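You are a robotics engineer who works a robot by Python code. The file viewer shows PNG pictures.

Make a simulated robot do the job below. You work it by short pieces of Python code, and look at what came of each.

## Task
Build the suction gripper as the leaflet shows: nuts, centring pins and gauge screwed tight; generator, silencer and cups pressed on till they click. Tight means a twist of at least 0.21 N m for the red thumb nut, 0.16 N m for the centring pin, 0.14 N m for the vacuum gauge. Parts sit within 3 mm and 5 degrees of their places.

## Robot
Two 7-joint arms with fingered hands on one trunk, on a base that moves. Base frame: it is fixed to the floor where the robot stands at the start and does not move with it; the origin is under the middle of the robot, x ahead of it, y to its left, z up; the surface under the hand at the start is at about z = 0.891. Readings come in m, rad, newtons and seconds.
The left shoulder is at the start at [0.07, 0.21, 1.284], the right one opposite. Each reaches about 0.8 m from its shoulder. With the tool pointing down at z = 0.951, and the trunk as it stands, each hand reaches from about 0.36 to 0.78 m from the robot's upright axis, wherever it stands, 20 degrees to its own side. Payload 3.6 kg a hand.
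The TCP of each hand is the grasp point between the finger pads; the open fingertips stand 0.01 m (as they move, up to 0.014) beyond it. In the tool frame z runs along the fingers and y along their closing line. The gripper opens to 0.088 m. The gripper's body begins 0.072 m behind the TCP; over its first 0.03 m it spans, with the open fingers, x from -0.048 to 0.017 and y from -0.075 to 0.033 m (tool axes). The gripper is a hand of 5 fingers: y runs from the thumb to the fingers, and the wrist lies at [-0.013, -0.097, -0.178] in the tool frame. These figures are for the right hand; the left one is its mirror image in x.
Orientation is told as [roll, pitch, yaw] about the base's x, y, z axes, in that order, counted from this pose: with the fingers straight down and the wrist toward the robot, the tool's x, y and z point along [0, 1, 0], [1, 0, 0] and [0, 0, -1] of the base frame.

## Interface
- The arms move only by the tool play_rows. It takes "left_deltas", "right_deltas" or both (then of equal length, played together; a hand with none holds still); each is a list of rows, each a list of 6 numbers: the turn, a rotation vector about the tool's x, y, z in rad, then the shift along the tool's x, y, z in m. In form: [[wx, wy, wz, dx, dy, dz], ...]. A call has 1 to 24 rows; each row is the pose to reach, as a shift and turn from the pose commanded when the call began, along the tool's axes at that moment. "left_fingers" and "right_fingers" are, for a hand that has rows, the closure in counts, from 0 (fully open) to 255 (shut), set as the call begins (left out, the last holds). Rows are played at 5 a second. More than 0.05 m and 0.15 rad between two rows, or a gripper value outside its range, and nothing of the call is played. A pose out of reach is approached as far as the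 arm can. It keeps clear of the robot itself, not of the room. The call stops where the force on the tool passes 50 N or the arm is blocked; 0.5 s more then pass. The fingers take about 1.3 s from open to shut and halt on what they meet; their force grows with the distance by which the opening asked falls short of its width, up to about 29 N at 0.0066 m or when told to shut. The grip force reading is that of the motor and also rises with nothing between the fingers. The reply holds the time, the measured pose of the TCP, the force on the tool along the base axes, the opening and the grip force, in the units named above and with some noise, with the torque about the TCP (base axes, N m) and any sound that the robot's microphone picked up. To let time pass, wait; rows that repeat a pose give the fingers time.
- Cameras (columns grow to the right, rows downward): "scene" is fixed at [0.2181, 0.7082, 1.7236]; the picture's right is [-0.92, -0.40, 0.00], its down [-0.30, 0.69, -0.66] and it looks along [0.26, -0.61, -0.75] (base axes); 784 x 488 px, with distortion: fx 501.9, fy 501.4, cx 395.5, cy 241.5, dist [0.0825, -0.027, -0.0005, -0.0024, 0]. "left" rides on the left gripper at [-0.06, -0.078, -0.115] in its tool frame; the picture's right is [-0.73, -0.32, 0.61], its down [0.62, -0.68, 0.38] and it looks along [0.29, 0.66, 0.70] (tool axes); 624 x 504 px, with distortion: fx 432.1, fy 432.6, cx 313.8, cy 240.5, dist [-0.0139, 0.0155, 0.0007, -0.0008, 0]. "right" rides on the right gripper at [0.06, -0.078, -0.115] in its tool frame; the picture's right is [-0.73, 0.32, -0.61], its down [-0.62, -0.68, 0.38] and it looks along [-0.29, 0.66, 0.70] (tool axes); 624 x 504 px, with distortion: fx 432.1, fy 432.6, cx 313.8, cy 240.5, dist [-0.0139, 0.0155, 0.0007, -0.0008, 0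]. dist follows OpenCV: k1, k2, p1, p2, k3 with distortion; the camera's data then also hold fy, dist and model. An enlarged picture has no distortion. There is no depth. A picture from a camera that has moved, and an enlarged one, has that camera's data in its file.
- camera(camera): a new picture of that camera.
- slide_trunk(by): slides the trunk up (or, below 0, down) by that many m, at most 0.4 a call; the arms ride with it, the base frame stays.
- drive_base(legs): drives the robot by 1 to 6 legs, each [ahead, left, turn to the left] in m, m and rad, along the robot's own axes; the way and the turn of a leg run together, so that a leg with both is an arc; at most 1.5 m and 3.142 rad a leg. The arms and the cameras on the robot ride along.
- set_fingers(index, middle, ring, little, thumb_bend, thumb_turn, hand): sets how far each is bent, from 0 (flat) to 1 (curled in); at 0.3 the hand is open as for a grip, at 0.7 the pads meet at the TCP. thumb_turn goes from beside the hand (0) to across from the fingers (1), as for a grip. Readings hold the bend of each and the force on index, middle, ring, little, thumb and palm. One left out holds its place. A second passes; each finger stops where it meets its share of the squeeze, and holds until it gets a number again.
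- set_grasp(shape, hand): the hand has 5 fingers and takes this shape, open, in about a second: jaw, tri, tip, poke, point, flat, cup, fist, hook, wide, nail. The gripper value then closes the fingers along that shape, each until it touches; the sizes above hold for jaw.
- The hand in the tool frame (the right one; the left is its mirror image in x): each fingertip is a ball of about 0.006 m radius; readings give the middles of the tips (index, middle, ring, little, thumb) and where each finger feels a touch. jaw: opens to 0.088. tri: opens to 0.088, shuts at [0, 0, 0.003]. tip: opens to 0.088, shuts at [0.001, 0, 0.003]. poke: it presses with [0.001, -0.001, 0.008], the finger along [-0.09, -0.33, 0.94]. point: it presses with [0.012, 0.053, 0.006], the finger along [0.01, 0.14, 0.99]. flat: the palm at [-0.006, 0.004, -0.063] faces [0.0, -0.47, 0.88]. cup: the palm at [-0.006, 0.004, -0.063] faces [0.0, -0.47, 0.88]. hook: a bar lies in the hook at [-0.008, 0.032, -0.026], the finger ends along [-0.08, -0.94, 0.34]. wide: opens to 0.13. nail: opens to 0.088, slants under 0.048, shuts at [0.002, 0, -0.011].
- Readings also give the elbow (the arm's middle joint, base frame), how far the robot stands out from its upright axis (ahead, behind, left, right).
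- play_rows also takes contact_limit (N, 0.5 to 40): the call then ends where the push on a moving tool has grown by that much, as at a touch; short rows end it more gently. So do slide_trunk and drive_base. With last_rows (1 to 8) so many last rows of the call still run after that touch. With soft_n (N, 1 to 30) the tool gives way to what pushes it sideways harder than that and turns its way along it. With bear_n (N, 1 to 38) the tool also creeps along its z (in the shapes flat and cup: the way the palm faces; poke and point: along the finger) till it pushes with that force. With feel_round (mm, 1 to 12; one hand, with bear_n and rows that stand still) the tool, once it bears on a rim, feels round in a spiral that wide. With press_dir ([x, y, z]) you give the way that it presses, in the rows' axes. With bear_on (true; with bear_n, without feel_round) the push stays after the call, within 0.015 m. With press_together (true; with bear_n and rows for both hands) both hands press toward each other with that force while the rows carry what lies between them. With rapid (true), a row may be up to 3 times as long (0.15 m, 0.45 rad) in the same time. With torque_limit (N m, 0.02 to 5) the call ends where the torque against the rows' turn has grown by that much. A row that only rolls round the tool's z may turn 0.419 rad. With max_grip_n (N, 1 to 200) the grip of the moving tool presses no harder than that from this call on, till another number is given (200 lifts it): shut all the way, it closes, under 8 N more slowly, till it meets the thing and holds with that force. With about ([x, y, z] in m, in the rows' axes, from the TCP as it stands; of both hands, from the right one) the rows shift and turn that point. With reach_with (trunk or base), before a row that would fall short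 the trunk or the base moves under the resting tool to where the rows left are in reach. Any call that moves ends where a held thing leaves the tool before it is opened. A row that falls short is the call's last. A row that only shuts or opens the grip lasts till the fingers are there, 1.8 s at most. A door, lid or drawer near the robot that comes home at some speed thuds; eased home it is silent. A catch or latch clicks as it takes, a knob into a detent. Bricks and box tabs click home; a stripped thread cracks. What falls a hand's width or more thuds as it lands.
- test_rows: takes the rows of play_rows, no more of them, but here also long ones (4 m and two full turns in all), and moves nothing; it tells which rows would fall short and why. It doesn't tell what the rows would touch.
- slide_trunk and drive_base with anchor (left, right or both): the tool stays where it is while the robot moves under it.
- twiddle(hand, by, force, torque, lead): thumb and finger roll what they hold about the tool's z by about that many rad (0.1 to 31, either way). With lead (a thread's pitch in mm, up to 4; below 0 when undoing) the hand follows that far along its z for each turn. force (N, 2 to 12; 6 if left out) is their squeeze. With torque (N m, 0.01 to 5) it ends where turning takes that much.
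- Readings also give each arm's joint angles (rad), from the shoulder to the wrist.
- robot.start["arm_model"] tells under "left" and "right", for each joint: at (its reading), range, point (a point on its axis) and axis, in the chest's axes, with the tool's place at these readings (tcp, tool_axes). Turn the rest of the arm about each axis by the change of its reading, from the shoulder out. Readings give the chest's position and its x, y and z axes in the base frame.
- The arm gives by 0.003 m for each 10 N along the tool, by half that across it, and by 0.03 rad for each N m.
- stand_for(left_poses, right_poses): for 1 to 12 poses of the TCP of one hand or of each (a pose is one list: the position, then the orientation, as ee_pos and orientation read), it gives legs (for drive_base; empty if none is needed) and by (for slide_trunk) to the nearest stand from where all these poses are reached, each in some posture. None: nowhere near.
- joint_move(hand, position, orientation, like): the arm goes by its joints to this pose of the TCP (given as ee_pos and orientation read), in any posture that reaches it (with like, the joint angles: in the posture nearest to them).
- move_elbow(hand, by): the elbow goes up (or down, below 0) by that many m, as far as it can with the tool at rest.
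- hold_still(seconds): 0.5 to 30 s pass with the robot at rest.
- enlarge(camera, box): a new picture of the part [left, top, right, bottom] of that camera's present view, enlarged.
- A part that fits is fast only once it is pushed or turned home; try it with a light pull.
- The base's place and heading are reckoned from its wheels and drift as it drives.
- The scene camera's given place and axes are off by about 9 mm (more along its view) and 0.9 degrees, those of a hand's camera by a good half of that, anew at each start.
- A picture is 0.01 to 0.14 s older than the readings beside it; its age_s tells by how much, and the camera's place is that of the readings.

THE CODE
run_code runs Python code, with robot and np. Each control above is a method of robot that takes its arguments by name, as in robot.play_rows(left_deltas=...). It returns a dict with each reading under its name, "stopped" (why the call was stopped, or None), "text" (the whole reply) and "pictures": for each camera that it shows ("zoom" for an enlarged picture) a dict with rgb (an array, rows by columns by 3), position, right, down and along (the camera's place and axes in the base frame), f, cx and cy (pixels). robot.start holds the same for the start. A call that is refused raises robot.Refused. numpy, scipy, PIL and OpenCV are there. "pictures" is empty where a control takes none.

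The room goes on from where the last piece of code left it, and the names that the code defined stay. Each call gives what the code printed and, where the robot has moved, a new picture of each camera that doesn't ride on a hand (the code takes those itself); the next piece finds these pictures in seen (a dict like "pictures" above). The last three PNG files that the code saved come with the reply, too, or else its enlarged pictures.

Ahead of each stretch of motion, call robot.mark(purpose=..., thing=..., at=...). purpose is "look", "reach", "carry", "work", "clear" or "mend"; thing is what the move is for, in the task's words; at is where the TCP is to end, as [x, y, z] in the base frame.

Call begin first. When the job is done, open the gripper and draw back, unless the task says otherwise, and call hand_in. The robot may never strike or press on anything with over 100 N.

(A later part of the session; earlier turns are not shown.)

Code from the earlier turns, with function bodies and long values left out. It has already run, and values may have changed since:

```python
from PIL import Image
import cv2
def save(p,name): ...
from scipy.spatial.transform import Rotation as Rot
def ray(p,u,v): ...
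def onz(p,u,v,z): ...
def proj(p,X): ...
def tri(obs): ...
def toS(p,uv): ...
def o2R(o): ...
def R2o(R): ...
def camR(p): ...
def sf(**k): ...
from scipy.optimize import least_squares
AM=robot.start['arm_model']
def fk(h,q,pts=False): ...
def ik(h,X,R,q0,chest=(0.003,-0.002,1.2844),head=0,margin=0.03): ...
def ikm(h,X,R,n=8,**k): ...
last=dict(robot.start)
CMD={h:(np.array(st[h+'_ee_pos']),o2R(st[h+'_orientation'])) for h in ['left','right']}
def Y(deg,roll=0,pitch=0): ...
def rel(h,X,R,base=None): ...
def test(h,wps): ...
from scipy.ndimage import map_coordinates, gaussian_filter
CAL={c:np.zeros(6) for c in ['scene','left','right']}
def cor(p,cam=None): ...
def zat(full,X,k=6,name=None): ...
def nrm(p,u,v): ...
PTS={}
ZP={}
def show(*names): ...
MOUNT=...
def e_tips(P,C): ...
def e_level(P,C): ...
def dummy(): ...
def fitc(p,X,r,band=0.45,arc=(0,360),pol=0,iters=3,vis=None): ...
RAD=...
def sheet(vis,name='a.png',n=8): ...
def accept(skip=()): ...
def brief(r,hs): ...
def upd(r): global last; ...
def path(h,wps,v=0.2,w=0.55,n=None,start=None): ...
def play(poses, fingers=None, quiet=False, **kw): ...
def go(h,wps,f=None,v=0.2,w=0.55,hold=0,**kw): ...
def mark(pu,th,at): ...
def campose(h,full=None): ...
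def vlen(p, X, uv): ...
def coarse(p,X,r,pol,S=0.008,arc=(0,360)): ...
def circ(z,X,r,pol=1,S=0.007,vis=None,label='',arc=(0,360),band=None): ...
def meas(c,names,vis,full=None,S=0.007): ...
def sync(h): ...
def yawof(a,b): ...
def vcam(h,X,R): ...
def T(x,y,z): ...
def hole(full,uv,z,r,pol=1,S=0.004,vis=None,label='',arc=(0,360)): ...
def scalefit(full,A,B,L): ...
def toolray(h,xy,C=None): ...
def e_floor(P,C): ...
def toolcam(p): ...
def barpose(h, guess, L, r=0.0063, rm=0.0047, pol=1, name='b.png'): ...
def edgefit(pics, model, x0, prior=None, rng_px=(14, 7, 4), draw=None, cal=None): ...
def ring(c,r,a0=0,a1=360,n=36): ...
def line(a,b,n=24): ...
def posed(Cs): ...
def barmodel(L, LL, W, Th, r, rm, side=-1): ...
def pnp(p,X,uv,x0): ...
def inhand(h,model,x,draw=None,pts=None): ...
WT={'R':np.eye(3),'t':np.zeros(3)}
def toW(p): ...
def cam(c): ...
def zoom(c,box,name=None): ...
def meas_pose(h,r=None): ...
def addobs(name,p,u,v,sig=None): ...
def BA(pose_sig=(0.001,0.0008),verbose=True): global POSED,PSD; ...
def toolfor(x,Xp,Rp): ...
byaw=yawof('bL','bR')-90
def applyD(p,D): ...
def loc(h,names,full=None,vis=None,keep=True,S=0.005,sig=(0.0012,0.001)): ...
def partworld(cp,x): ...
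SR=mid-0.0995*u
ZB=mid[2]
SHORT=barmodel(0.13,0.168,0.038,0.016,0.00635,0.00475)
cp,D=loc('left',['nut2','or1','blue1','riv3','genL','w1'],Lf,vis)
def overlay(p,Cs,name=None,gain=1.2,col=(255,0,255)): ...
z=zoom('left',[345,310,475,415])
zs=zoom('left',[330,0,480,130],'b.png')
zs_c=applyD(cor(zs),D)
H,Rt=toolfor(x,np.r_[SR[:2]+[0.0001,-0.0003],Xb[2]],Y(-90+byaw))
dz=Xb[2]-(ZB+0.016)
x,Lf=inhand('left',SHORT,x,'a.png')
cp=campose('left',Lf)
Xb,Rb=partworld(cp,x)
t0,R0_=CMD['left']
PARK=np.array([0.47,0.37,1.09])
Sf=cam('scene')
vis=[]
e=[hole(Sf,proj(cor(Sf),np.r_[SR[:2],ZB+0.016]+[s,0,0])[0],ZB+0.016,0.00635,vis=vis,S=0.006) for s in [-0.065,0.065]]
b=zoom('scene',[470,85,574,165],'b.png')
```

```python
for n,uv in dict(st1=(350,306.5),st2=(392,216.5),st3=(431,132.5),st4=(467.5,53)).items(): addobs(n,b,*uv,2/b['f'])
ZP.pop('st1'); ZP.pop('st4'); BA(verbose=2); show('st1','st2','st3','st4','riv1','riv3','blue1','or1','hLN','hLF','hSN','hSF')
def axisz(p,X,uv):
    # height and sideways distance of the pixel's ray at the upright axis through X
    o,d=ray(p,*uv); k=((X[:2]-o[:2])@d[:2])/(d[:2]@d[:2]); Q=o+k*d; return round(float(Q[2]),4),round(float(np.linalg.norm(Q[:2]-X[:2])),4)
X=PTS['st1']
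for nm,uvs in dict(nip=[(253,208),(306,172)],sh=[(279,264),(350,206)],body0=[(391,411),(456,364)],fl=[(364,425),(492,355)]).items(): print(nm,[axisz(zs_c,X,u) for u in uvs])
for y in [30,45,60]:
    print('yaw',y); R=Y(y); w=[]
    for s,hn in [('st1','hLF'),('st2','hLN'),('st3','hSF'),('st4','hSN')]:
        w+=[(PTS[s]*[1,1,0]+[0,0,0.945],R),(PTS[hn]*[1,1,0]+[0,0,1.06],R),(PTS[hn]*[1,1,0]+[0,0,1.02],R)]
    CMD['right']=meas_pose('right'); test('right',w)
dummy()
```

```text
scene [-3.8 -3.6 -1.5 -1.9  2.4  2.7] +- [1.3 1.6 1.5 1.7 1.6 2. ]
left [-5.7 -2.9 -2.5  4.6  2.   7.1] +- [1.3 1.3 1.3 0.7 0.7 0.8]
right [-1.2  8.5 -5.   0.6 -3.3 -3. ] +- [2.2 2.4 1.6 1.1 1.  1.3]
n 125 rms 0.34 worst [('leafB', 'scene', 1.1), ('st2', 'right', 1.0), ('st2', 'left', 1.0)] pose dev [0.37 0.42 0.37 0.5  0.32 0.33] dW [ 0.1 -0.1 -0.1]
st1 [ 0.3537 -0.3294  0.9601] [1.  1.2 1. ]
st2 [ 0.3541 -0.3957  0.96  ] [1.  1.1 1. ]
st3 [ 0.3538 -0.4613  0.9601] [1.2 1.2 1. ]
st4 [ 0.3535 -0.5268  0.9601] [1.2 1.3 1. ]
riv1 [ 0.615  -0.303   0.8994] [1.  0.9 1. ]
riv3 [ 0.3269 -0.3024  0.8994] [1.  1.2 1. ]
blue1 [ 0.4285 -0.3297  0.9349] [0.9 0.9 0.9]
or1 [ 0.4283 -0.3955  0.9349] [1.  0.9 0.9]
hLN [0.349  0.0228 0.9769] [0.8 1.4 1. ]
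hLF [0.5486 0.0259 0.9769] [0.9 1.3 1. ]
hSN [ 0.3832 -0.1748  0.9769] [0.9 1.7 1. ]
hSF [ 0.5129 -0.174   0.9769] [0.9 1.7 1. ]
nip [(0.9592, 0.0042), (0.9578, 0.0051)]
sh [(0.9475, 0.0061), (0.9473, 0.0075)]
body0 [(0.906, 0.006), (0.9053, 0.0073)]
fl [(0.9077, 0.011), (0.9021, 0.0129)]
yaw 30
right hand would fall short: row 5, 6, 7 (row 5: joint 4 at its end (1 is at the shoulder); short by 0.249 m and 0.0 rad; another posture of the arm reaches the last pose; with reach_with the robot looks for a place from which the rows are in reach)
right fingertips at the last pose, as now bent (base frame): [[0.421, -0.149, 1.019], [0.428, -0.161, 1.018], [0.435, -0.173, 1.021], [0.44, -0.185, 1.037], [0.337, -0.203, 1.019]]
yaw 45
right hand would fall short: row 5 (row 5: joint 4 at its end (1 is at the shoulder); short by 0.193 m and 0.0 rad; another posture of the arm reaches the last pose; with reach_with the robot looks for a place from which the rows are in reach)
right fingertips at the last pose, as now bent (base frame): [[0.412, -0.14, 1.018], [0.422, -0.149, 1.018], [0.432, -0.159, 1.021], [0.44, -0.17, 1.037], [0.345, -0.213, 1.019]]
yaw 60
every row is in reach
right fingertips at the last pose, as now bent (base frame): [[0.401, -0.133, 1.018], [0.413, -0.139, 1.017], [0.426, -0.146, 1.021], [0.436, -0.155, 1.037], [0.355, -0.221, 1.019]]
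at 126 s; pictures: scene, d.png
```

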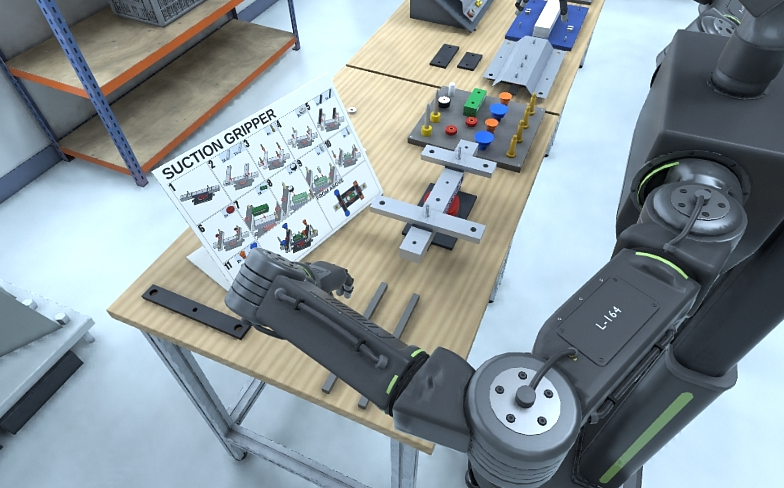

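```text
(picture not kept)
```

```python
def cnt(w): return int(np.clip(round((0.0877-w)/0.000338),0,255))
R60=Y(60); G=PTS['st1']*[1,1,0]+[0,0,0.941]
mark('reach','brass stem',G)
r=upd(robot.set_grasp(shape='tri',hand='right')); print(r['right_fingertips'])
sync('right')
go('right',[(G+[0,-0.02,0.11],Y(45)),(G+[0,0,0.05],R60)],f=cnt(0.045),hold=1); print(last['right_fingertips'],last['right_joint angles'])
Rf=cam('right'); save(Rf,'a.png')
```

```text
[[0.0067, 0.049, 0.0018], [-0.0078, 0.0498, 0.0024], [-0.0213, -0.0063, -0.0433], [-0.0306, -0.0081, -0.0473], [-0.0004, -0.0506, 0.0012]]
t 130.4 stopped: None
 right pos [ 0.3518 -0.3315  0.9896] ori [ 0.3  0.1 60.1] F [0.6, -0.4, 1.0] T [0.0, 0.04, -0.02] open 0.0442 grip 0.0 ff [0.0, 0.0, 0.1, 0.0, 0.0, 0.0]
  > right joints allow a turn about the tool's z of: [1.396, -2.967]
[[0.007, 0.0278, 0.0038], [-0.0073, 0.0277, 0.0027], [-0.0211, -0.0063, -0.046], [-0.0318, -0.0066, -0.0512], [0.0006, -0.0291, 0.0027]] [-0.817, 1.253, 0.574, 2.112, 1.726, -0.99, -0.859]
at 130 s; pictures: scene, a.png
```

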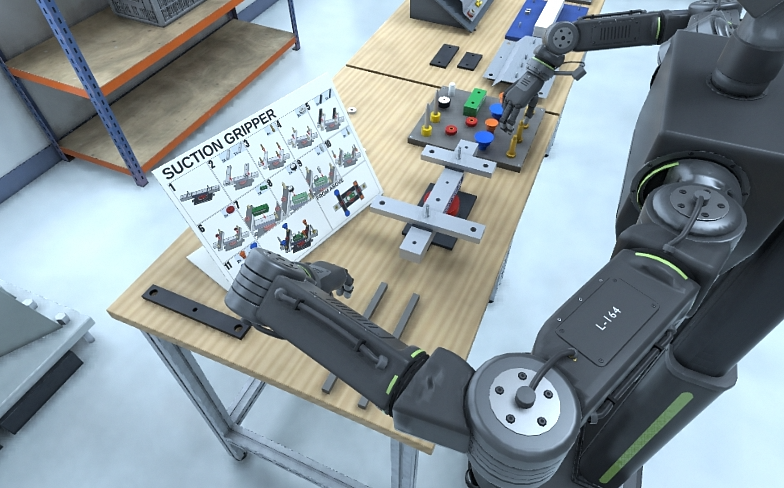

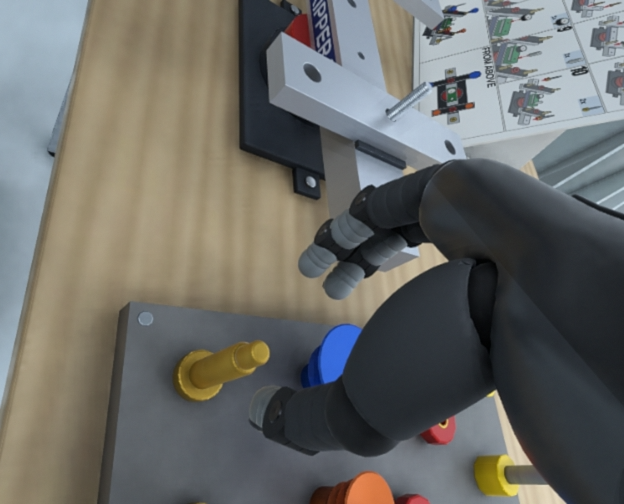

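```python
vis=[]; meas('right',['riv3','hSN','hSF','bSmall','bBig','nut2'],vis,Rf); sheet(vis,'b.png',6)
zr=zat(Rf,PTS['st1']-[0,0,0.03],3.5,'a.png')
zsn=zat(cam('scene'),PTS['st1']+[0,0,0.02],6,'c.png')
```

```text
r riv3 d [0.2 0.6] r 3.43 res 0.03  | r hSN d [-0.6 -0.7] r 6.38 res 0.05  | r hSF d [-1.3 -0.5] r 6.33 res 0.10  | r bSmall d [-0.8 -0.6] r 3.62 res 0.05  | bBig out | nut2 out |
at 130 s; pictures: b.png, a.png, c.png
```

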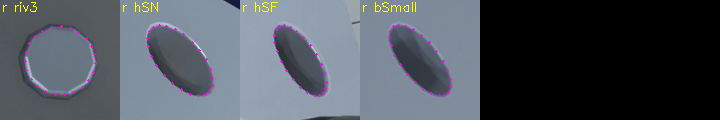

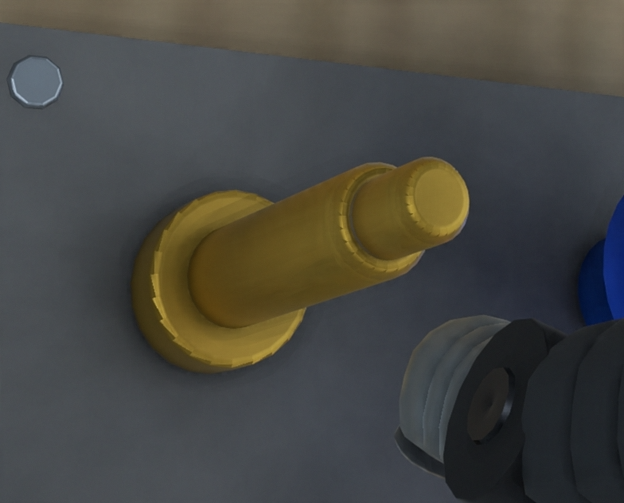

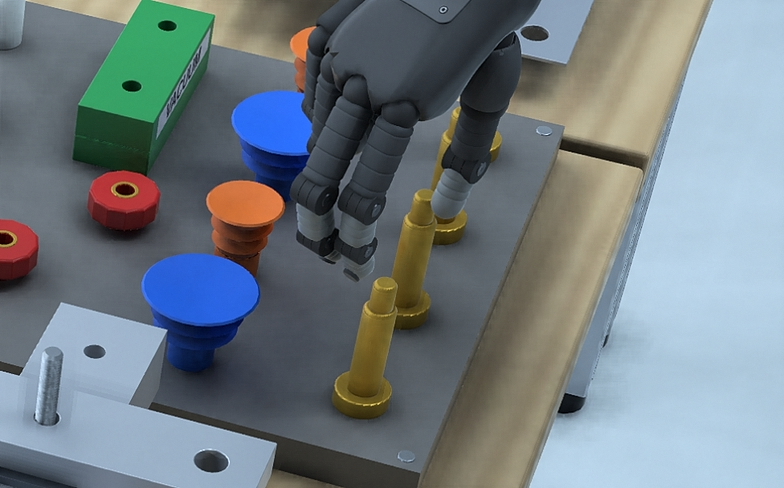

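```python
addobs('st1',zr,438,198,2/zr['f']); accept(); BA(verbose=2); show('st1','hLF','hLN','hSF','hSN')
def edgefit(pics,model,x0,prior=None,rng_px=(14,7,4),draw=None):
    x=np.array(x0,float); ims=[gaussian_filter(p['rgb'].astype(float),(0.8,0.8,0)) for p in pics]
    mod=(lambda x,p:model(x,p)) if model.__code__.co_argcount==2 else (lambda x,p:model(x))
    for Rg in rng_px:
        M=[]
        for pi,(p,im) in enumerate(zip(pics,ims)):
            sc=p.get('sc',max(1,p['f']/900)); Rp=Rg*sc; H,W=im.shape[:2]
            for ci,C in enumerate(mod(x,p)):
                uv=proj(p,C); tg=np.gradient(uv,axis=0); tg/=np.linalg.norm(tg,axis=1,keepdims=True)+1e-9; n=np.c_[-tg[:,1],tg[:,0]]
                ok=(uv[:,0]>4)&(uv[:,0]<W-4)&(uv[:,1]>4)&(uv[:,1]<H-4)
                if 'mask' in p: ok&=p['mask'][np.clip(uv[:,1],0,H-1).astype(int),np.clip(uv[:,0],0,W-1).astype(int)]
                if ok.sum()<2: continue
                s=np.linspace(-Rp,Rp,41); Q=uv[:,None]+n[:,None]*s[None,:,None]
                pr=np.stack([map_coordinates(im[...,k],[Q[...,1].ravel(),Q[...,0].ravel()],order=1,mode='nearest') for k in range(im.shape[2])],-1).reshape(len(uv),41,-1)
                G=np.linalg.norm(np.gradient(pr,axis=1),axis=2)/(s[1]-s[0]); Gw=G*np.exp(-(s/Rp)**2*0.7); k=np.clip(Gw.argmax(1),1,39); i=np.arange(len(uv))
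                a,b,c=G[i,k-1],G[i,k],G[i,k+1]; off=np.clip(0.5*(a-c)/(a-2*b+c-1e-9),-1,1)
                E=uv+n*(s[k]+off*(s[1]-s[0]))[:,None]; M.append((pi,ci,E,n,np.clip(b/4,0,1)*ok/sc))
        def f(x):
            Cs=[mod(x,p) for p in pics]; r=[w*((proj(pics[pi],Cs[pi][ci])-E)*n).sum(1) for pi,ci,E,n,w in M]
            r=np.concatenate(r); c=max(0.5,Rg/6); r=np.sign(r)*c*np.sqrt(np.log1p((r/c)**2))
            return np.r_[r,prior(x)] if prior else r
        x=least_squares(f,x,x_scale=1e-3).x
    if draw:
        Image.fromarray(np.hstack([cv2.copyMakeBorder(overlay(p,[C[::2] for C in mod(x,p)]),0,max(q['rgb'].shape[0] for q in pics)-p['rgb'].shape[0],0,0,0) for p in pics])).save(draw)
    return x
def axis_of(x): a=np.array([x[3],x[4],1.]); return a/np.linalg.norm(a)
def rev(segs,rings):
    def m(x,p):
        a=axis_of(x); c=p['position']-x[:3]; e=c-(c@a)*a; d=np.linalg.norm(e); e/=d; f=np.cross(a,e); out=[]
        for z0,z1,r0,r1 in segs:
            for s in (-1,1):
                k=(r1-r0)/(z1-z0); ph=np.arccos(np.clip((r0+k*(c@a-z0))/d,-1,1)); u=np.cos(ph)*e+s*np.sin(ph)*f
                out.append(line(x[:3]+a*z0+r0*u,x[:3]+a*z1+r1*u,max(6,int(abs(z1-z0)/0.0012))))
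        for z,r,a0,a1 in rings:
            t=np.radians(np.linspace(a0,a1,max(8,int((a1-a0)/8)))); out.append(x[:3]+a*z+r*(np.outer(np.cos(t),e)+np.outer(np.sin(t),f)))
        return out
    return m
def chroma(p):
    q=dict(p); im=p['rgb'].astype(float)+8; L=np.log(im); q['rgb']=np.clip(128+90*(L-L.mean(2,keepdims=True))+0.25*(im.mean(2,keepdims=True)-100),0,255); return q
# origin: underside of the collar
def stem_m(y):
    rb,rn,rc,hc,hb,ht=y
    return rev([(hc+0.006,hb-0.002,rb,rb),(hb+0.005,ht-0.002,rn,rn),(0.001,hc-0.001,rc,rc)],[(0.0003,rc,-75,75),(ht-0.0006,rn-0.0005,110,250),(hc-0.0003,rc-0.0003,95,130),(hc-0.0003,rc-0.0003,230,265)])
def fixD(p): return applyD(cor(p),POSED.get(p.get('pid'),np.zeros(6)))
pics=[chroma(cor(zr)),chroma(cor(zsn)),chroma(cor(zs))]
for q,s in zip(pics,[zr,zsn,zs]): q.update({k:v for k,v in fixD(s).items() if k!='rgb'})
x0=np.r_[PTS['st1'][:2],0.898,0,0,0.007,0.005,0.012,0.008,0.05,0.062]
xs=edgefit(pics,lambda x,p:stem_m(x[5:])(x,p),x0,prior=lambda x:np.r_[x[3:5]/0.01,(x[8:10]-x0[8:10])/0.0005],rng_px=(8,4,2)); print(xs)
Image.fromarray(np.hstack([overlay(dict(q,rgb=s['rgb']),stem_m(xs[5:])(xs,q))[:488,o:o+480] for q,s,o in zip(pics,[zr,zsn,zs],[60,150,100])])).save('a.png')
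```

```text
scene [-3.5 -3.5 -1.2 -1.9  2.7  2.2] +- [1.2 1.5 1.3 1.7 1.4 1.8]
left [-5.3 -3.  -2.4  4.7  2.2  6.8] +- [1.3 1.2 1.2 0.6 0.7 0.7]
right [-1.8  9.5 -4.8  0.2 -3.5 -3.7] +- [2.1 1.9 1.3 0.8 0.8 0.9]
n 130 rms 0.34 worst [('leafB', 'scene', 1.2), ('st2', 'left', 1.0), ('st2', 'right', 1.0)] pose dev [0.36 0.42 0.35 0.48 0.31 0.31] dW [-0.  -0.1 -0.1]
st1 [ 0.3536 -0.3291  0.9605] [0.8 0.8 0.6]
hLF [0.5486 0.0259 0.9769] [0.8 1.3 1. ]
hLN [0.3488 0.0229 0.9769] [0.7 1.3 1. ]
hSF [ 0.5127 -0.1742  0.9768] [0.7 0.7 0.5]
hSN [ 0.383  -0.175   0.9768] [0.7 0.7 0.5]
Traceback (most recent call last):
  File "code63", line 50, in <module>
    xs=edgefit(pics,lambda x,p:stem_m(x[5:])(x,p),x0,prior=lambda x:np.r_[x[3:5]/0.01,(x[8:10]-x0[8:10])/0.0005],rng_px=(8,4,2)); print(xs)
  File "code63", line 24, in edgefit
    x=least_squares(f,x,x_scale=1e-3).x
      ~~~~~~~~~~~~~^^^^^^^^^^^^^^^^^^
  File "code63", line 21, in f
    Cs=[mod(x,p) for p in pics]; r=[w*((proj(pics[pi],Cs[pi][ci])-E)*n).sum(1) for pi,ci,E,n,w in M]
                                        ~~~~~~~~~~~~~~~~~~~~~~~~~^~
ValueError: operands could not be broadcast together with shapes (27,2) (28,2)
at 130 s; pictures: none, as the robot has not moved
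```

```python
def rev(segs,rings):
    def m(x,p):
        a=axis_of(x); c=p['position']-x[:3]; e=c-(c@a)*a; d=np.linalg.norm(e); e/=d; f=np.cross(a,e); out=[]
        for z0,z1,r0,r1,n in segs:
            for s in (-1,1):
                k=(r1-r0)/(z1-z0); ph=np.arccos(np.clip((r0+k*(c@a-z0))/d,-1,1)); u=np.cos(ph)*e+s*np.sin(ph)*f
                out.append(line(x[:3]+a*z0+r0*u,x[:3]+a*z1+r1*u,n))
        for z,r,a0,a1 in rings:
            t=np.radians(np.linspace(a0,a1,max(8,int((a1-a0)/8)))); out.append(x[:3]+a*z+r*(np.outer(np.cos(t),e)+np.outer(np.sin(t),f)))
        return out
    return m
def stem_m(y):
    rb,rn,rc,hc,hb,ht=y
    return rev([(hc+0.008,hb-0.002,rb,rb,24),(hb+0.006,ht-0.002,rn,rn,6),(0.001,hc-0.001,rc,rc,6)],[(0.0003,rc,-75,75),(ht-0.0008,rn-0.0002,110,250),(hc-0.0003,rc-0.0003,95,130),(hc-0.0003,rc-0.0003,230,265)])
xs=edgefit(pics,lambda x,p:stem_m(x[5:])(x,p),x0,prior=lambda x:np.r_[x[3:5]/0.01,(x[8:10]-x0[8:10])/0.0005],rng_px=(8,4,2)); print(xs)
Image.fromarray(np.hstack([overlay(dict(q,rgb=s['rgb']),stem_m(xs[5:])(xs,q))[:488,o:o+400] for q,s,o in zip(pics,[zr,zsn,zs],[100,200,200])])).save('a.png')
```

```text
[ 0.3536 -0.329   0.8996 -0.0024 -0.002   0.0069  0.0049  0.0119  0.0081  0.05    0.0614]
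at 130 s; pictures: a.png
```

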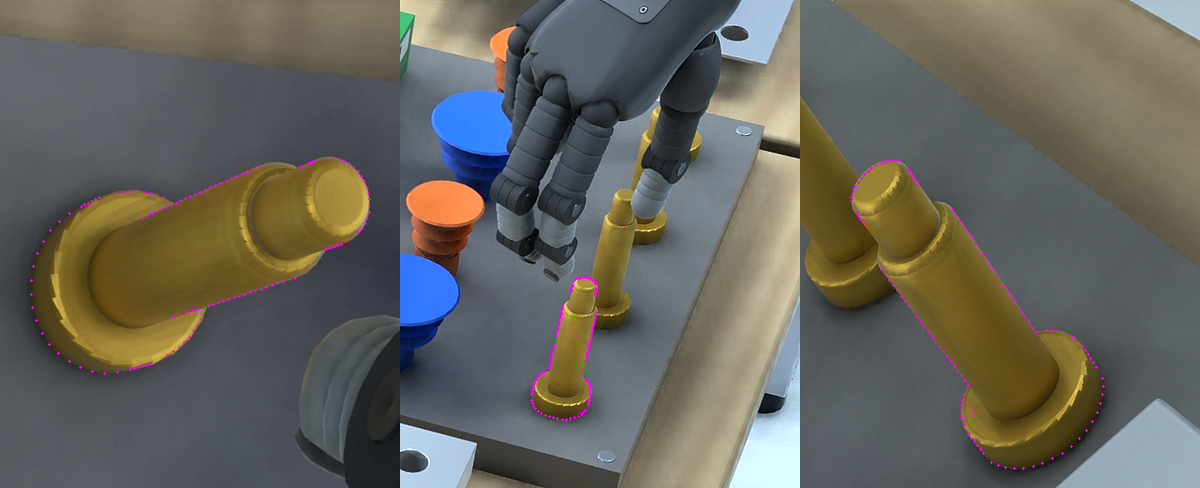

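```python
STEM=stem_m([0.007,0.005,0.012,0.008,0.05,0.0615]); ZT=0.8995
def toolpose(p,D=None):
    h=p['cam']; q=applyD(cor(p),POSED.get(p['pid'],np.zeros(6)) if D is None else D); c=CAL[h]; t,R=MOUNT[h]; Rt=camR(q)@(R@Rot.from_rotvec(c[:3]).as_matrix()).T
    return q['position']-Rt@(t+R@c[3:]),Rt
CMD['right']=toolpose(Rf); G=np.r_[xs[:2],0.940]-R60@[0,0.001,0]
go('right',[(G,R60)],v=0.08,quiet=True)
play({'right':[CMD['right']]*5},fingers={'right':255},max_grip_n=8); print(last['right_fingertips'])
Rf=cam('right'); save(Rf,'a.png')
mark('carry','brass stem',PTS['hLF']+[0,0,0.04])
r=play({'right':[(G+[0,0,z],R60) for z in [0.002,0.006,0.011,0.017,0.024,0.032,0.04]]},contact_limit=6)
Rf=cam('right'); zr=zat(Rf,G+[0,0,0.01],3,'b.png'); zsn=zat(cam('scene'),G+[0,0,0.02],6,'c.png')
```

```text
t 134.9 stopped: None
 right pos [ 0.3494 -0.3352  0.941 ] ori [ 0.1 -0.4 59.6] F [0.2, 0.3, -0.5] T [0.02, 0.02, 0.0] open 0.0066 grip 5.8 ff [2.9, 2.7, 0.1, 0.0, 5.0, 0.1]
  > right joints allow a turn about the tool's z of: [1.571, -0.873]
  > right_mean force: [0.13, 0.08, 0.0]
  > right_touch: [[0.0053, 0.0067, 0.0028], [-0.0049, 0.0027, 0.0039], -, -, [0.0007, -0.0062, 0.0019]]
[[0.0076, 0.0099, 0.0032], [-0.0079, 0.006, 0.003], [-0.0211, -0.0056, -0.0533], [-0.0312, -0.006, -0.0571], [0.0014, -0.0106, 0.0015]]
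t 137.1 stopped: None
 right pos [ 0.3499 -0.3345  0.9805] ori [ 0.1 -0.4 59.6] F [0.3, 0.2, -1.4] T [0.01, 0.01, -0.02] open 0.0043 grip 8.0 ff [5.6, 4.5, 0.1, 0.0, 6.8, 0.0]
  > right joints allow a turn about the tool's z of: [1.396, -2.967]
  > right_touch: [[0.0061, 0.0066, 0.0024], [-0.0036, 0.0037, 0.0041], -, -, [0.0016, -0.0064, 0.0031]]
at 137 s; pictures: scene, a.png, b.png, c.png
```

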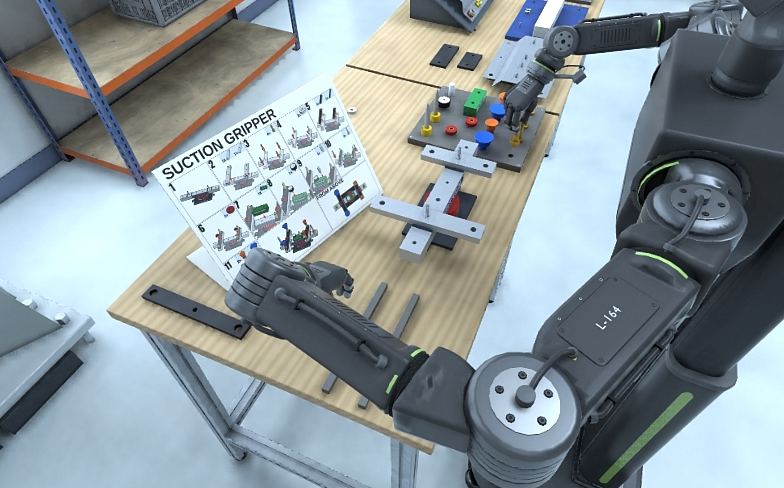

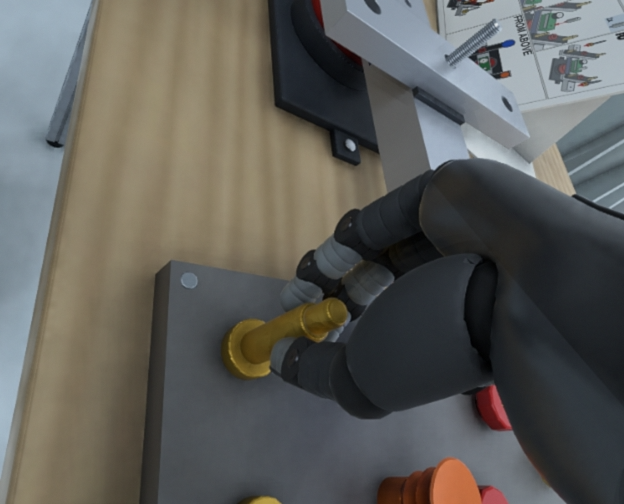

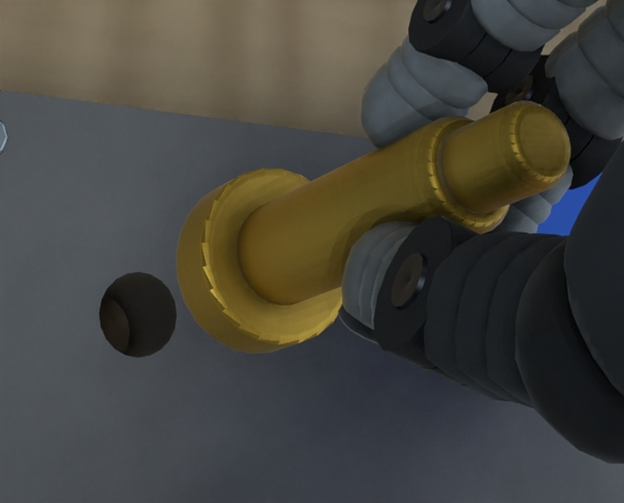

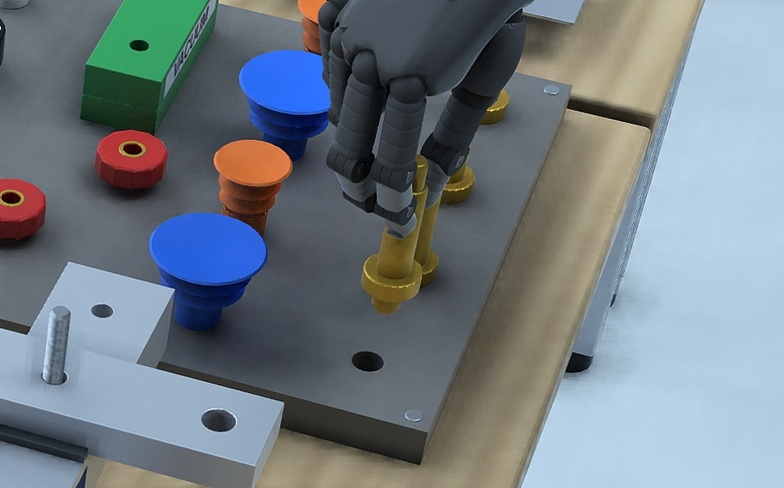

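```python
def revfit(pics,model,x0,draw='a.png',ch=True,rng=(14,7,3,2),tilt_sig=0.1,crop=None,pos_sig=0.01):
    x0=np.array(x0,float); P=[chroma(p) for p in pics] if ch else pics
    x=edgefit(P,model,x0,prior=lambda x:np.r_[(x[:3]-x0[:3])/pos_sig,(x[3:5]-x0[3:5])/tilt_sig],rng_px=rng)
    if draw:
        ts=[]
        for p in pics:
            Cs=model(x,p); uv=proj(p,np.vstack(Cs)); c=(uv.max(0)+uv.min(0))/2; hw=max((uv.max(0)-uv.min(0)).max()*0.8,60); k=200/hw
            q=dict(p); q['rgb']=cv2.warpAffine(p['rgb'],np.array([[k,0,200-k*c[0]],[0,k,200-k*c[1]]]),(400,400),flags=cv2.INTER_LINEAR)
            q.update(f=p['f']*k,cx=(p['cx']-c[0])*k+200,cy=(p['cy']-c[1])*k+200); ts.append(overlay(q,[C[::2] for C in Cs]))
        Image.fromarray(np.hstack(ts)).save(draw)
    return x
def w2t(cp,x): return cp[1].T@(x[:3]-cp[0]),cp[1].T@axis_of(x)
def t2w(cp,ih): a=cp[1]@ih[1]; return np.r_[cp[0]+cp[1]@ih[0],a[0]/a[2],a[1]/a[2]]
def upright(ih,X,R):
    # tool pose near R that stands the held part upright with its origin at X
    a=R@ih[1]; ax=np.cross(a,[0,0,1.]); s=np.linalg.norm(ax); R2=Rot.from_rotvec(ax/max(s,1e-9)*np.arcsin(s)).as_matrix()@R
    return np.array(X)-R2@ih[0],R2
cp,D=loc('right',['riv3','hSN','hSF'],Rf)
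STEM2=rev([(0.016,0.048,.007,.007,24),(0.056,0.0595,.005,.005,6),(0.001,0.007,.012,.012,6)],[(0.0003,.012,-75,75),(0.0607,.0048,110,250),(0.0077,.0117,95,130),(0.0077,.0117,230,265)])
STEMS=rev([(0.016,0.022,.007,.007,6),(0.001,0.007,.012,.012,6)],[(0.0003,.012,-75,75)])
def stem_any(x,p): return (STEMS if p['cam']=='scene' else STEM2)(x,p)
x0=np.r_[cp[0]+cp[1]@[0.002,0,0.0405],0,0]
xr=revfit([applyD(cor(zr),D)],stem_any,x0,draw=None); print('hand only',xr)
xw=revfit([applyD(cor(zr),D),cor(zsn)],stem_any,xr); print('both',xw); ih=w2t(cp,xw); print(ih)
print([axisz(cor(zsn),xw[:3],u) for u in [(372,300),(399,303),(385,314)]])
```

```text
r riv3 d [-1.4  0.1] r 3.41 res 0.04  | r hSN d [-1.7 -0.9] r 6.36 res 0.06  | r hSF d [-3.  -1.5] r 6.25 res 0.12  | 
loc right 3 D [ 0.4  0.6 -0.9  1.2  0.2 -0. ] res 1.2 tool [ 0.3529 -0.3312  0.9815] [-0.08 -0.36 59.74]
hand only [ 0.3521 -0.3295  0.9386  0.0104  0.0135]
both [ 0.3514 -0.3298  0.94   -0.0025  0.0094]
(array([0.002 , 0.0002, 0.0415]), array([ 0.0055,  0.0132, -0.9999]))
[(0.9305, 0.0052), (0.9313, 0.0058), (0.9246, 0.0012)]
at 137 s; pictures: a.png
```

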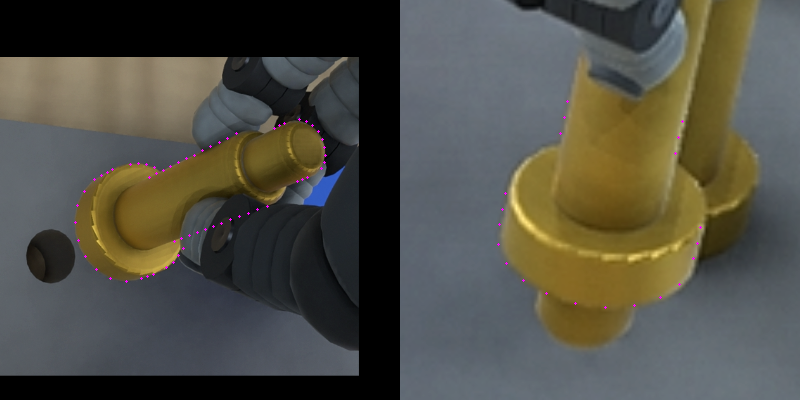

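```python
STEMS=rev([(0.016,0.022,.007,.007,6),(0.001,0.007,.012,.012,6),(-0.0105,-0.0085,.0055,.0055,4)],[(0.0003,.012,-75,75),(-0.0115,.005,-70,70)])
CMD['right']=cp; H,Rt=upright(ih,PTS['hLF']+[0,0,0.018],R60)
go('right',[([0.375,-0.27,1.07],R60),([0.5,-0.06,1.08],Rt),(H+[-0.005,-0.008,0.025],Rt),(H,Rt)],v=0.2,hold=1)
Rf=cam('right'); Sf=cam('scene'); save(Rf,'b.png')
def check(h,model,ih,names,k=3,dz=0.02,scene=True,draw='a.png',ch=True,**kw):
    full=cam(h); cp,D=loc(h,names,full); x0=t2w(cp,ih)
    pics=[applyD(cor(zat(full,x0[:3]+[0,0,dz],k)),D)]
    if scene: pics.append(cor(zat(cam('scene'),x0[:3],6)))
    xw=revfit(pics,model,x0,draw=draw,ch=ch,**kw); ih=w2t(cp,xw); print('part',xw[:3],'tilt',np.degrees(xw[3:5]).round(1),'in hand',ih[0],ih[1]); return cp,xw,ih,pics
cp,xw,ih,pics=check('right',stem_any,ih,['hLF','bL','bBig']); print(PTS['hLF'])
```

```text
t 140.6 stopped: None
 right pos [ 0.5167 -0.0365  1.0768] ori [ 0.5 -0.7 60. ] F [0.3, -0.7, -0.8] T [0.0, -0.01, -0.03] open 0.0056 grip 8.0 ff [6.5, 4.4, 0.1, 0.0, 6.9, 0.0]
  > right hand out of reach, approached as far as the arm can: row 11 (row 11: joint 1, 2 at its end (1 is at the shoulder); short by 0.008 m and 0.0 rad)
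  > right joints allow a turn about the tool's z of: [0.0, 0.0]
  > right_touch: [[0.0062, 0.0066, 0.0027], [-0.0039, 0.0041, 0.0026], -, -, [0.0006, -0.0046, 0.0012]]
r hLF d [-0.4  1.8] r 6.36 res 0.02  | r bL d [0.1 1.3] r 4.37 res 0.01  | r bBig d [0.2 1.8] r 5.26 res 0.02  | 
loc right 3 D [-0.8  0.1  0.4  0.5  1.2 -1.6] res 1.6 tool [ 0.5177 -0.033   1.0773] [ 0.35 -0.43 60.21]
part [ 0.5162 -0.0312  1.036 ] tilt [0.6 0.5] in hand [0.002  0.0005 0.0414] [ 0.0015  0.0202 -0.9998]
[0.5486 0.0259 0.9769]
at 141 s; pictures: scene, b.png, a.png
```

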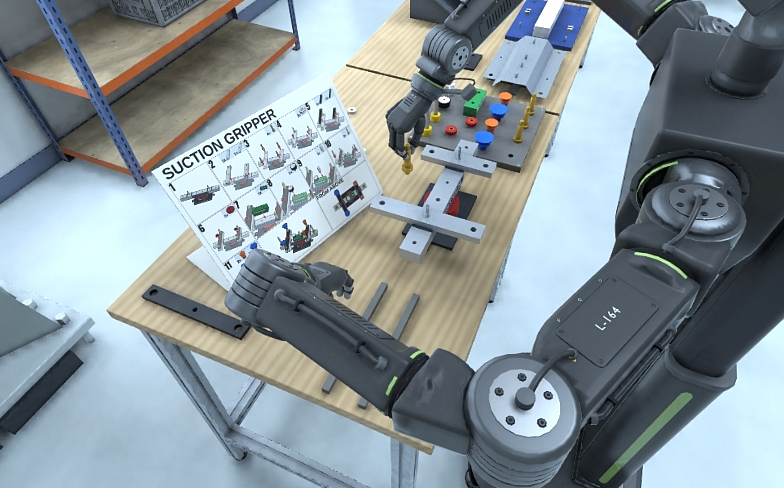

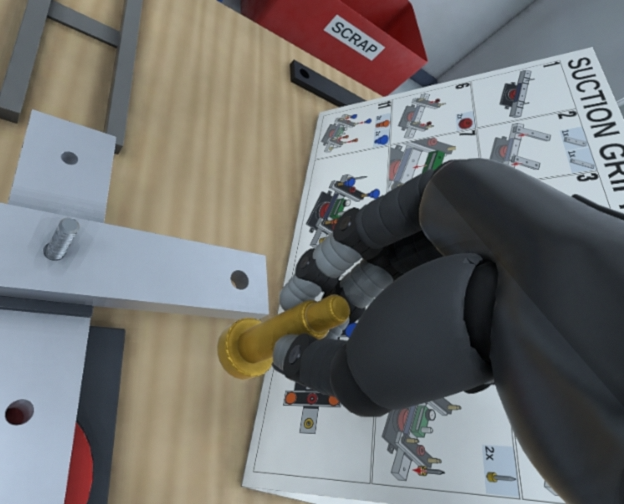

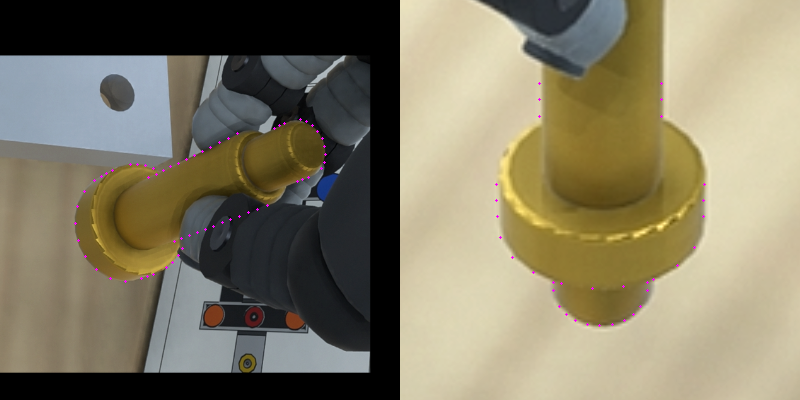

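```python
q=np.array(last['right_joint angles']); print(q,last['right_elbow'],last['chest position'])
def nullpath(h,q,steps=60,ds=0.08):
    out={}; lo,hi=np.array(AM[h]['range']).T
    X,R=fk(h,q)
    for sg in (1,-1):
        qq=q.copy(); prev=None; L=[]
        for i in range(steps):
            x,r,P,A=fk(h,qq,True); J=np.vstack([np.cross(A,x-P).T,A.T]); n=np.linalg.svd(J)[2][-1]
            if prev is None: n=n*np.sign(n[0])*sg
            elif n@prev<0: n=-n
            prev=n; qq=qq+ds*n+np.linalg.pinv(J)@np.r_[X-x,Rot.from_matrix(R@r.T).as_rotvec()]
            L.append((qq.copy(),P[3],np.minimum(qq-lo,hi-qq).min()))
        out[sg]=L
    return out
o=nullpath('right',q)
for sg in o:
    for qq,e,m in o[sg][::6]: print(sg,qq.round(2),(e+[0,0,1.284]).round(2),round(m,2))
```

```text
[-1.155  2.557  0.927  1.834  1.791 -0.452  0.065] [0.3286, -0.3464, 1.3817] [0.005, 0.011, 1.2862]
1 [-1.12  2.58  0.88  1.83  1.83 -0.42  0.05] [ 0.32 -0.36  1.38] -0.01
1 [-1.    2.69  0.69  1.83  2.14 -0.27 -0.15] [ 0.32 -0.33  1.42] -0.12
1 [-0.94  2.76  0.59  1.83  2.49 -0.19 -0.44] [ 0.32 -0.31  1.44] -0.2
1 [-0.9   2.81  0.53  1.83  2.84 -0.17 -0.75] [ 0.31 -0.29  1.45] -0.25
1 [-0.88  2.86  0.48  1.83  3.2  -0.16 -1.07] [ 0.31 -0.28  1.45] -0.33
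1 [-0.85  2.9   0.44  1.83  3.55 -0.17 -1.39] [ 0.31 -0.27  1.46] -0.69
1 [-0.83  2.96  0.38  1.83  3.9  -0.21 -1.7 ] [ 0.31 -0.25  1.47] -1.04
1 [-0.79  3.07  0.28  1.83  4.25 -0.3  -1.98] [ 0.31 -0.23  1.48] -1.39
1 [-0.75  3.27  0.12  1.83  4.55 -0.51 -2.14] [ 0.3  -0.18  1.49] -1.69
1 [-0.75  3.52 -0.09  1.83  4.77 -0.77 -2.16] [ 0.29 -0.11  1.48] -1.91
-1 [-1.19  2.54  0.97  1.83  1.75 -0.49  0.08] [ 0.32 -0.36  1.38] -0.03
-1 [-1.41  2.45  1.27  1.83  1.57 -0.7   0.12] [ 0.32 -0.38  1.33] -0.26
-1 [-1.67  2.42  1.6   1.83  1.44 -0.9   0.1 ] [ 0.32 -0.39  1.27] -0.52
-1 [-1.92  2.46  1.92  1.83  1.31 -1.1   0.05] [ 0.31 -0.38  1.22] -0.77
-1 [-2.15  2.57  2.23  1.83  1.18 -1.31 -0.03] [ 0.3  -0.36  1.16] -1.0
-1 [-2.34  2.74  2.52  1.83  1.02 -1.53 -0.14] [ 0.29 -0.32  1.11] -1.19
-1 [-2.46  2.95  2.76  1.83  0.82 -1.74 -0.3 ] [ 0.28 -0.27  1.07] -1.31
-1 [-2.53  3.19  2.96  1.83  0.58 -1.91 -0.5 ] [ 0.27 -0.2   1.05] -1.38
-1 [-2.55  3.42  3.15  1.83  0.31 -2.01 -0.74] [ 0.26 -0.13  1.05] -1.4
-1 [-2.53  3.64  3.34  1.83  0.03 -2.05 -1.  ] [ 0.25 -0.08  1.07] -1.38
at 141 s; pictures: none, as the robot has not moved
```

```python
def chest(): return WT['R']@np.array(last['chest position'])+WT['t']
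def simjoint(h,q0,q1):
    for s in np.linspace(0,1,9):
        x,R,P,A=fk(h,q0+(q1-q0)*s,True); print('  ',(x+chest()).round(3),np.degrees(R2o(R)).round(0),'elbow',(P[3]+chest()).round(2))
for Xt in [H+[0,0,0.06]]:
    for q0 in [[1.99,0.58,-2.21,1.83,1.79,-0.45,0.07],[1.2,0.35,-1.3,1.6,1.3,-0.9,0.07],[0.8,0.5,-0.9,1.6,1.0,-1.2,0.07]]:
        qt,e=ik('right',Xt,Rt,np.array(q0),chest=chest()); print(qt.round(2),e); simjoint('right',q,qt)
```

```text
[ 1.92  0.41 -2.1   1.61  1.9  -0.53  0.01] 3.618947390558058e-06
   [ 0.516 -0.034  1.08 ] [ 0. -1. 60.] elbow [ 0.33 -0.34  1.38]
   [ 0.571 -0.237  1.14 ] [-9. -2. 37.] elbow [ 0.24 -0.42  1.42]
   [ 0.547 -0.387  1.162] [-5. -8. 17.] elbow [ 0.15 -0.47  1.4 ]
   [ 0.515 -0.439  1.121] [  8. -11.   3.] elbow [ 0.1  -0.5   1.34]
   [ 0.524 -0.384  1.064] [ 24. -12.   1.] elbow [ 0.11 -0.5   1.26]
   [ 0.555 -0.253  1.045] [ 34. -12.  10.] elbow [ 0.18 -0.47  1.21]
   [ 0.565 -0.105  1.063] [ 34. -14.  27.] elbow [ 0.26 -0.43  1.21]
   [0.549 0.001 1.084] [ 21. -12.  47.] elbow [ 0.33 -0.36  1.27]
   [0.55  0.024 1.096] [ 0. -1. 60.] elbow [ 0.35 -0.29  1.37]
[ 1.33  0.48 -1.29  1.61  1.34 -1.09  0.05] 9.357883506131934e-07
   [ 0.516 -0.034  1.08 ] [ 0. -1. 60.] elbow [ 0.33 -0.34  1.38]
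   [ 0.57  -0.22   1.134] [-11.   0.  40.] elbow [ 0.25 -0.41  1.41]
   [ 0.553 -0.37   1.16 ] [-12.  -3.  23.] elbow [ 0.17 -0.46  1.4 ]
   [ 0.514 -0.449  1.133] [-5. -4. 10.] elbow [ 0.12 -0.49  1.34]
   [ 0.501 -0.441  1.074] [ 6. -4.  6.] elbow [ 0.11 -0.5   1.27]
   [ 0.523 -0.357  1.028] [15. -4. 11.] elbow [ 0.14 -0.48  1.2 ]
   [ 0.554 -0.226  1.024] [19. -5. 24.] elbow [ 0.21 -0.44  1.16]
   [ 0.565 -0.088  1.056] [14. -5. 42.] elbow [ 0.29 -0.38  1.17]
   [0.55  0.024 1.096] [ 0. -1. 60.] elbow [ 0.35 -0.31  1.23]
[ 1.06  0.35 -0.9   1.61  1.11 -1.36 -0.06] 1.8943403929049825e-06
   [ 0.516 -0.034  1.08 ] [ 0. -1. 60.] elbow [ 0.33 -0.34  1.38]
   [ 0.569 -0.218  1.132] [-11.   1.  42.] elbow [ 0.25 -0.42  1.41]
   [ 0.552 -0.37   1.156] [-14.  -1.  25.] elbow [ 0.18 -0.47  1.39]
   [ 0.51  -0.455  1.128] [-9. -1. 13.] elbow [ 0.12 -0.5   1.33]
   [ 0.489 -0.458  1.066] [ 0. -0.  8.] elbow [ 0.1  -0.5   1.25]
   [ 0.505 -0.384  1.012] [ 9.  1. 13.] elbow [ 0.13 -0.48  1.17]
   [ 0.539 -0.258  1.   ] [14. -0. 25.] elbow [ 0.2  -0.43  1.13]
   [ 0.561 -0.112  1.035] [12. -2. 42.] elbow [ 0.27 -0.36  1.12]
   [0.55  0.024 1.096] [ 0. -1. 60.] elbow [ 0.34 -0.28  1.16]
at 141 s; pictures: none, as the robot has not moved
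```

```python
CMD['right']=meas_pose('right')
def tst(h,wps,dense=True):
    P=path(h,wps) if dense else wps
    if len(P)>24: P=[P[int(round(i))] for i in np.linspace(0,len(P)-1,24)]
    try: return robot.test_rows(**{h+'_deltas':[rel(h,X,R) for X,R in P]})['text'].split('\n')[0]
    except robot.Refused as e: return 'ref '+str(e)
for B in [[0.38,-0.33,1.07],[0.37,-0.38,1.04],[0.37,-0.42,1.04],[0.42,-0.42,1.07]]:
    print(B,tst('right',[([0.44,-0.22,1.08],Rt),(B,Rt),([0.46,-0.2,1.075],Rt),(H+[0,0,0.03],Rt),(H,Rt)]))
    qq,e=ik('right',B,Rt,np.array([-0.8,1.6,0.6,2.1,1.7,-1,-0.8]),chest=chest()); o=nullpath('right',qq,steps=50)
    print(qq.round(2),[ (a[0][:3].round(2),round(a[1][2]+1.286,2),round(a[2],2)) for a in o[1][::8]])
dummy()
```

```text
[0.38, -0.33, 1.07] right hand would fall short: row 19, 20, 21, 22, 23 (row 19: joint 1, 2 at its end (1 is at the shoulder); short by 0.023 m and 0.0 rad; another posture of the arm reaches the last pose; with reach_with the robot looks for a place from which the rows are in reach)
[-0.76  1.36  0.73  2.08  1.87 -1.11 -0.78] [(array([-0.7 ,  1.35,  0.68]), np.float64(1.24), np.float64(0.28)), (array([-0.27,  1.12,  0.44]), np.float64(1.17), np.float64(0.01)), (array([0.01, 0.77, 0.46]), np.float64(1.09), np.float64(-0.39)), (array([0.24, 0.44, 0.57]), np.float64(1.03), np.float64(-0.78)), (array([0.45, 0.18, 0.72]), np.float64(1.03), np.float64(-1.07)), (array([0.61, 0.01, 0.86]), np.float64(1.04), np.float64(-1.22)), (array([ 0.75, -0.1 ,  0.98]), np.float64(1.07), np.float64(-1.26))]
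[0.37, -0.38, 1.04] right hand would fall short: row 20, 21, 22, 23, 24 (row 20: joint 1, 2 at its end (1 is at the shoulder); short by 0.021 m and 0.0 rad; another posture of the arm reaches the last pose; with reach_with the robot looks for a place from which the rows are in reach)
[-0.79  1.28  0.73  1.94  1.89 -1.17 -0.99] [(array([-0.74,  1.26,  0.69]), np.float64(1.22), np.float64(0.22)), (array([-0.32,  1.01,  0.54]), np.float64(1.15), np.float64(-0.09)), (array([-0.03,  0.69,  0.58]), np.float64(1.07), np.float64(-0.48)), (array([0.23, 0.41, 0.72]), np.float64(1.03), np.float64(-0.84)), (array([0.45, 0.2 , 0.87]), np.float64(1.03), np.float64(-1.08)), (array([0.63, 0.07, 1.  ]), np.float64(1.05), np.float64(-1.19)), (array([ 0.79, -0.02,  1.14]), np.float64(1.08), np.float64(-1.19))]
[0.37, -0.42, 1.04] right hand would fall short: row 21, 22, 23, 24 (row 21: joint 1, 2 at its end (1 is at the shoulder); short by 0.052 m and 0.0 rad; another posture of the arm reaches the last pose; with reach_with the robot looks for a place from which the rows are in reach)
[-0.78  1.27  0.75  1.81  1.94 -1.25 -1.11] [(array([-0.72,  1.25,  0.71]), np.float64(1.22), np.float64(0.14)), (array([-0.3 ,  1.02,  0.58]), np.float64(1.15), np.float64(-0.16)), (array([0.01, 0.72, 0.64]), np.float64(1.07), np.float64(-0.53)), (array([0.28, 0.46, 0.77]), np.float64(1.04), np.float64(-0.87)), (array([0.5 , 0.28, 0.93]), np.float64(1.04), np.float64(-1.09)), (array([0.68, 0.16, 1.06]), np.float64(1.06), np.float64(-1.17)), (array([0.85, 0.08, 1.2 ]), np.float64(1.09), np.float64(-1.16))]
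[0.42, -0.42, 1.07] right hand would fall short: row 21, 22, 23, 24 (row 21: joint 1, 2 at its end (1 is at the shoulder); short by 0.053 m and 0.0 rad; another posture of the arm reaches the last pose; with reach_with the robot looks for a place from which the rows are in reach)
[-0.72  1.51  0.64  1.67  2.11 -1.16 -1.13] [(array([-0.66,  1.5 ,  0.59]), np.float64(1.27), np.float64(0.24)), (array([-0.2 ,  1.36,  0.27]), np.float64(1.24), np.float64(0.1)), (array([0.07, 1.04, 0.34]), np.float64(1.15), np.float64(-0.24)), (array([0.29, 0.72, 0.5 ]), np.float64(1.09), np.float64(-0.6)), (array([0.5 , 0.46, 0.68]), np.float64(1.06), np.float64(-0.9)), (array([0.69, 0.28, 0.85]), np.float64(1.07), np.float64(-1.07)), (array([0.85, 0.16, 1.01]), np.float64(1.1), np.float64(-1.12))]
at 141 s; pictures: scene, d.png
```

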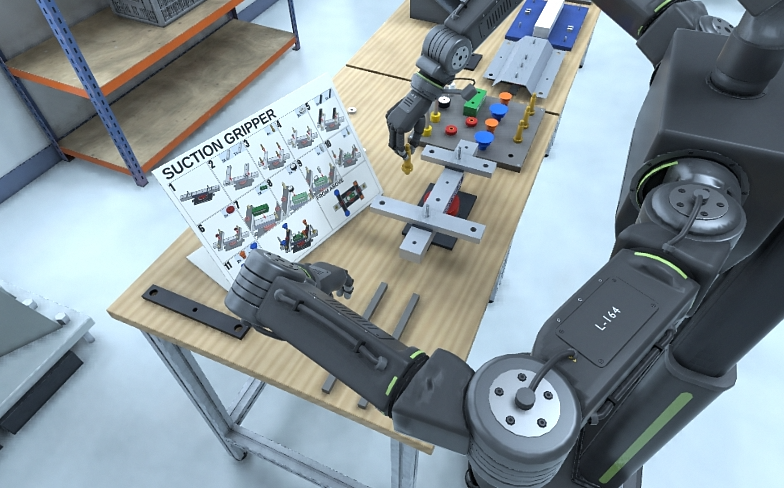

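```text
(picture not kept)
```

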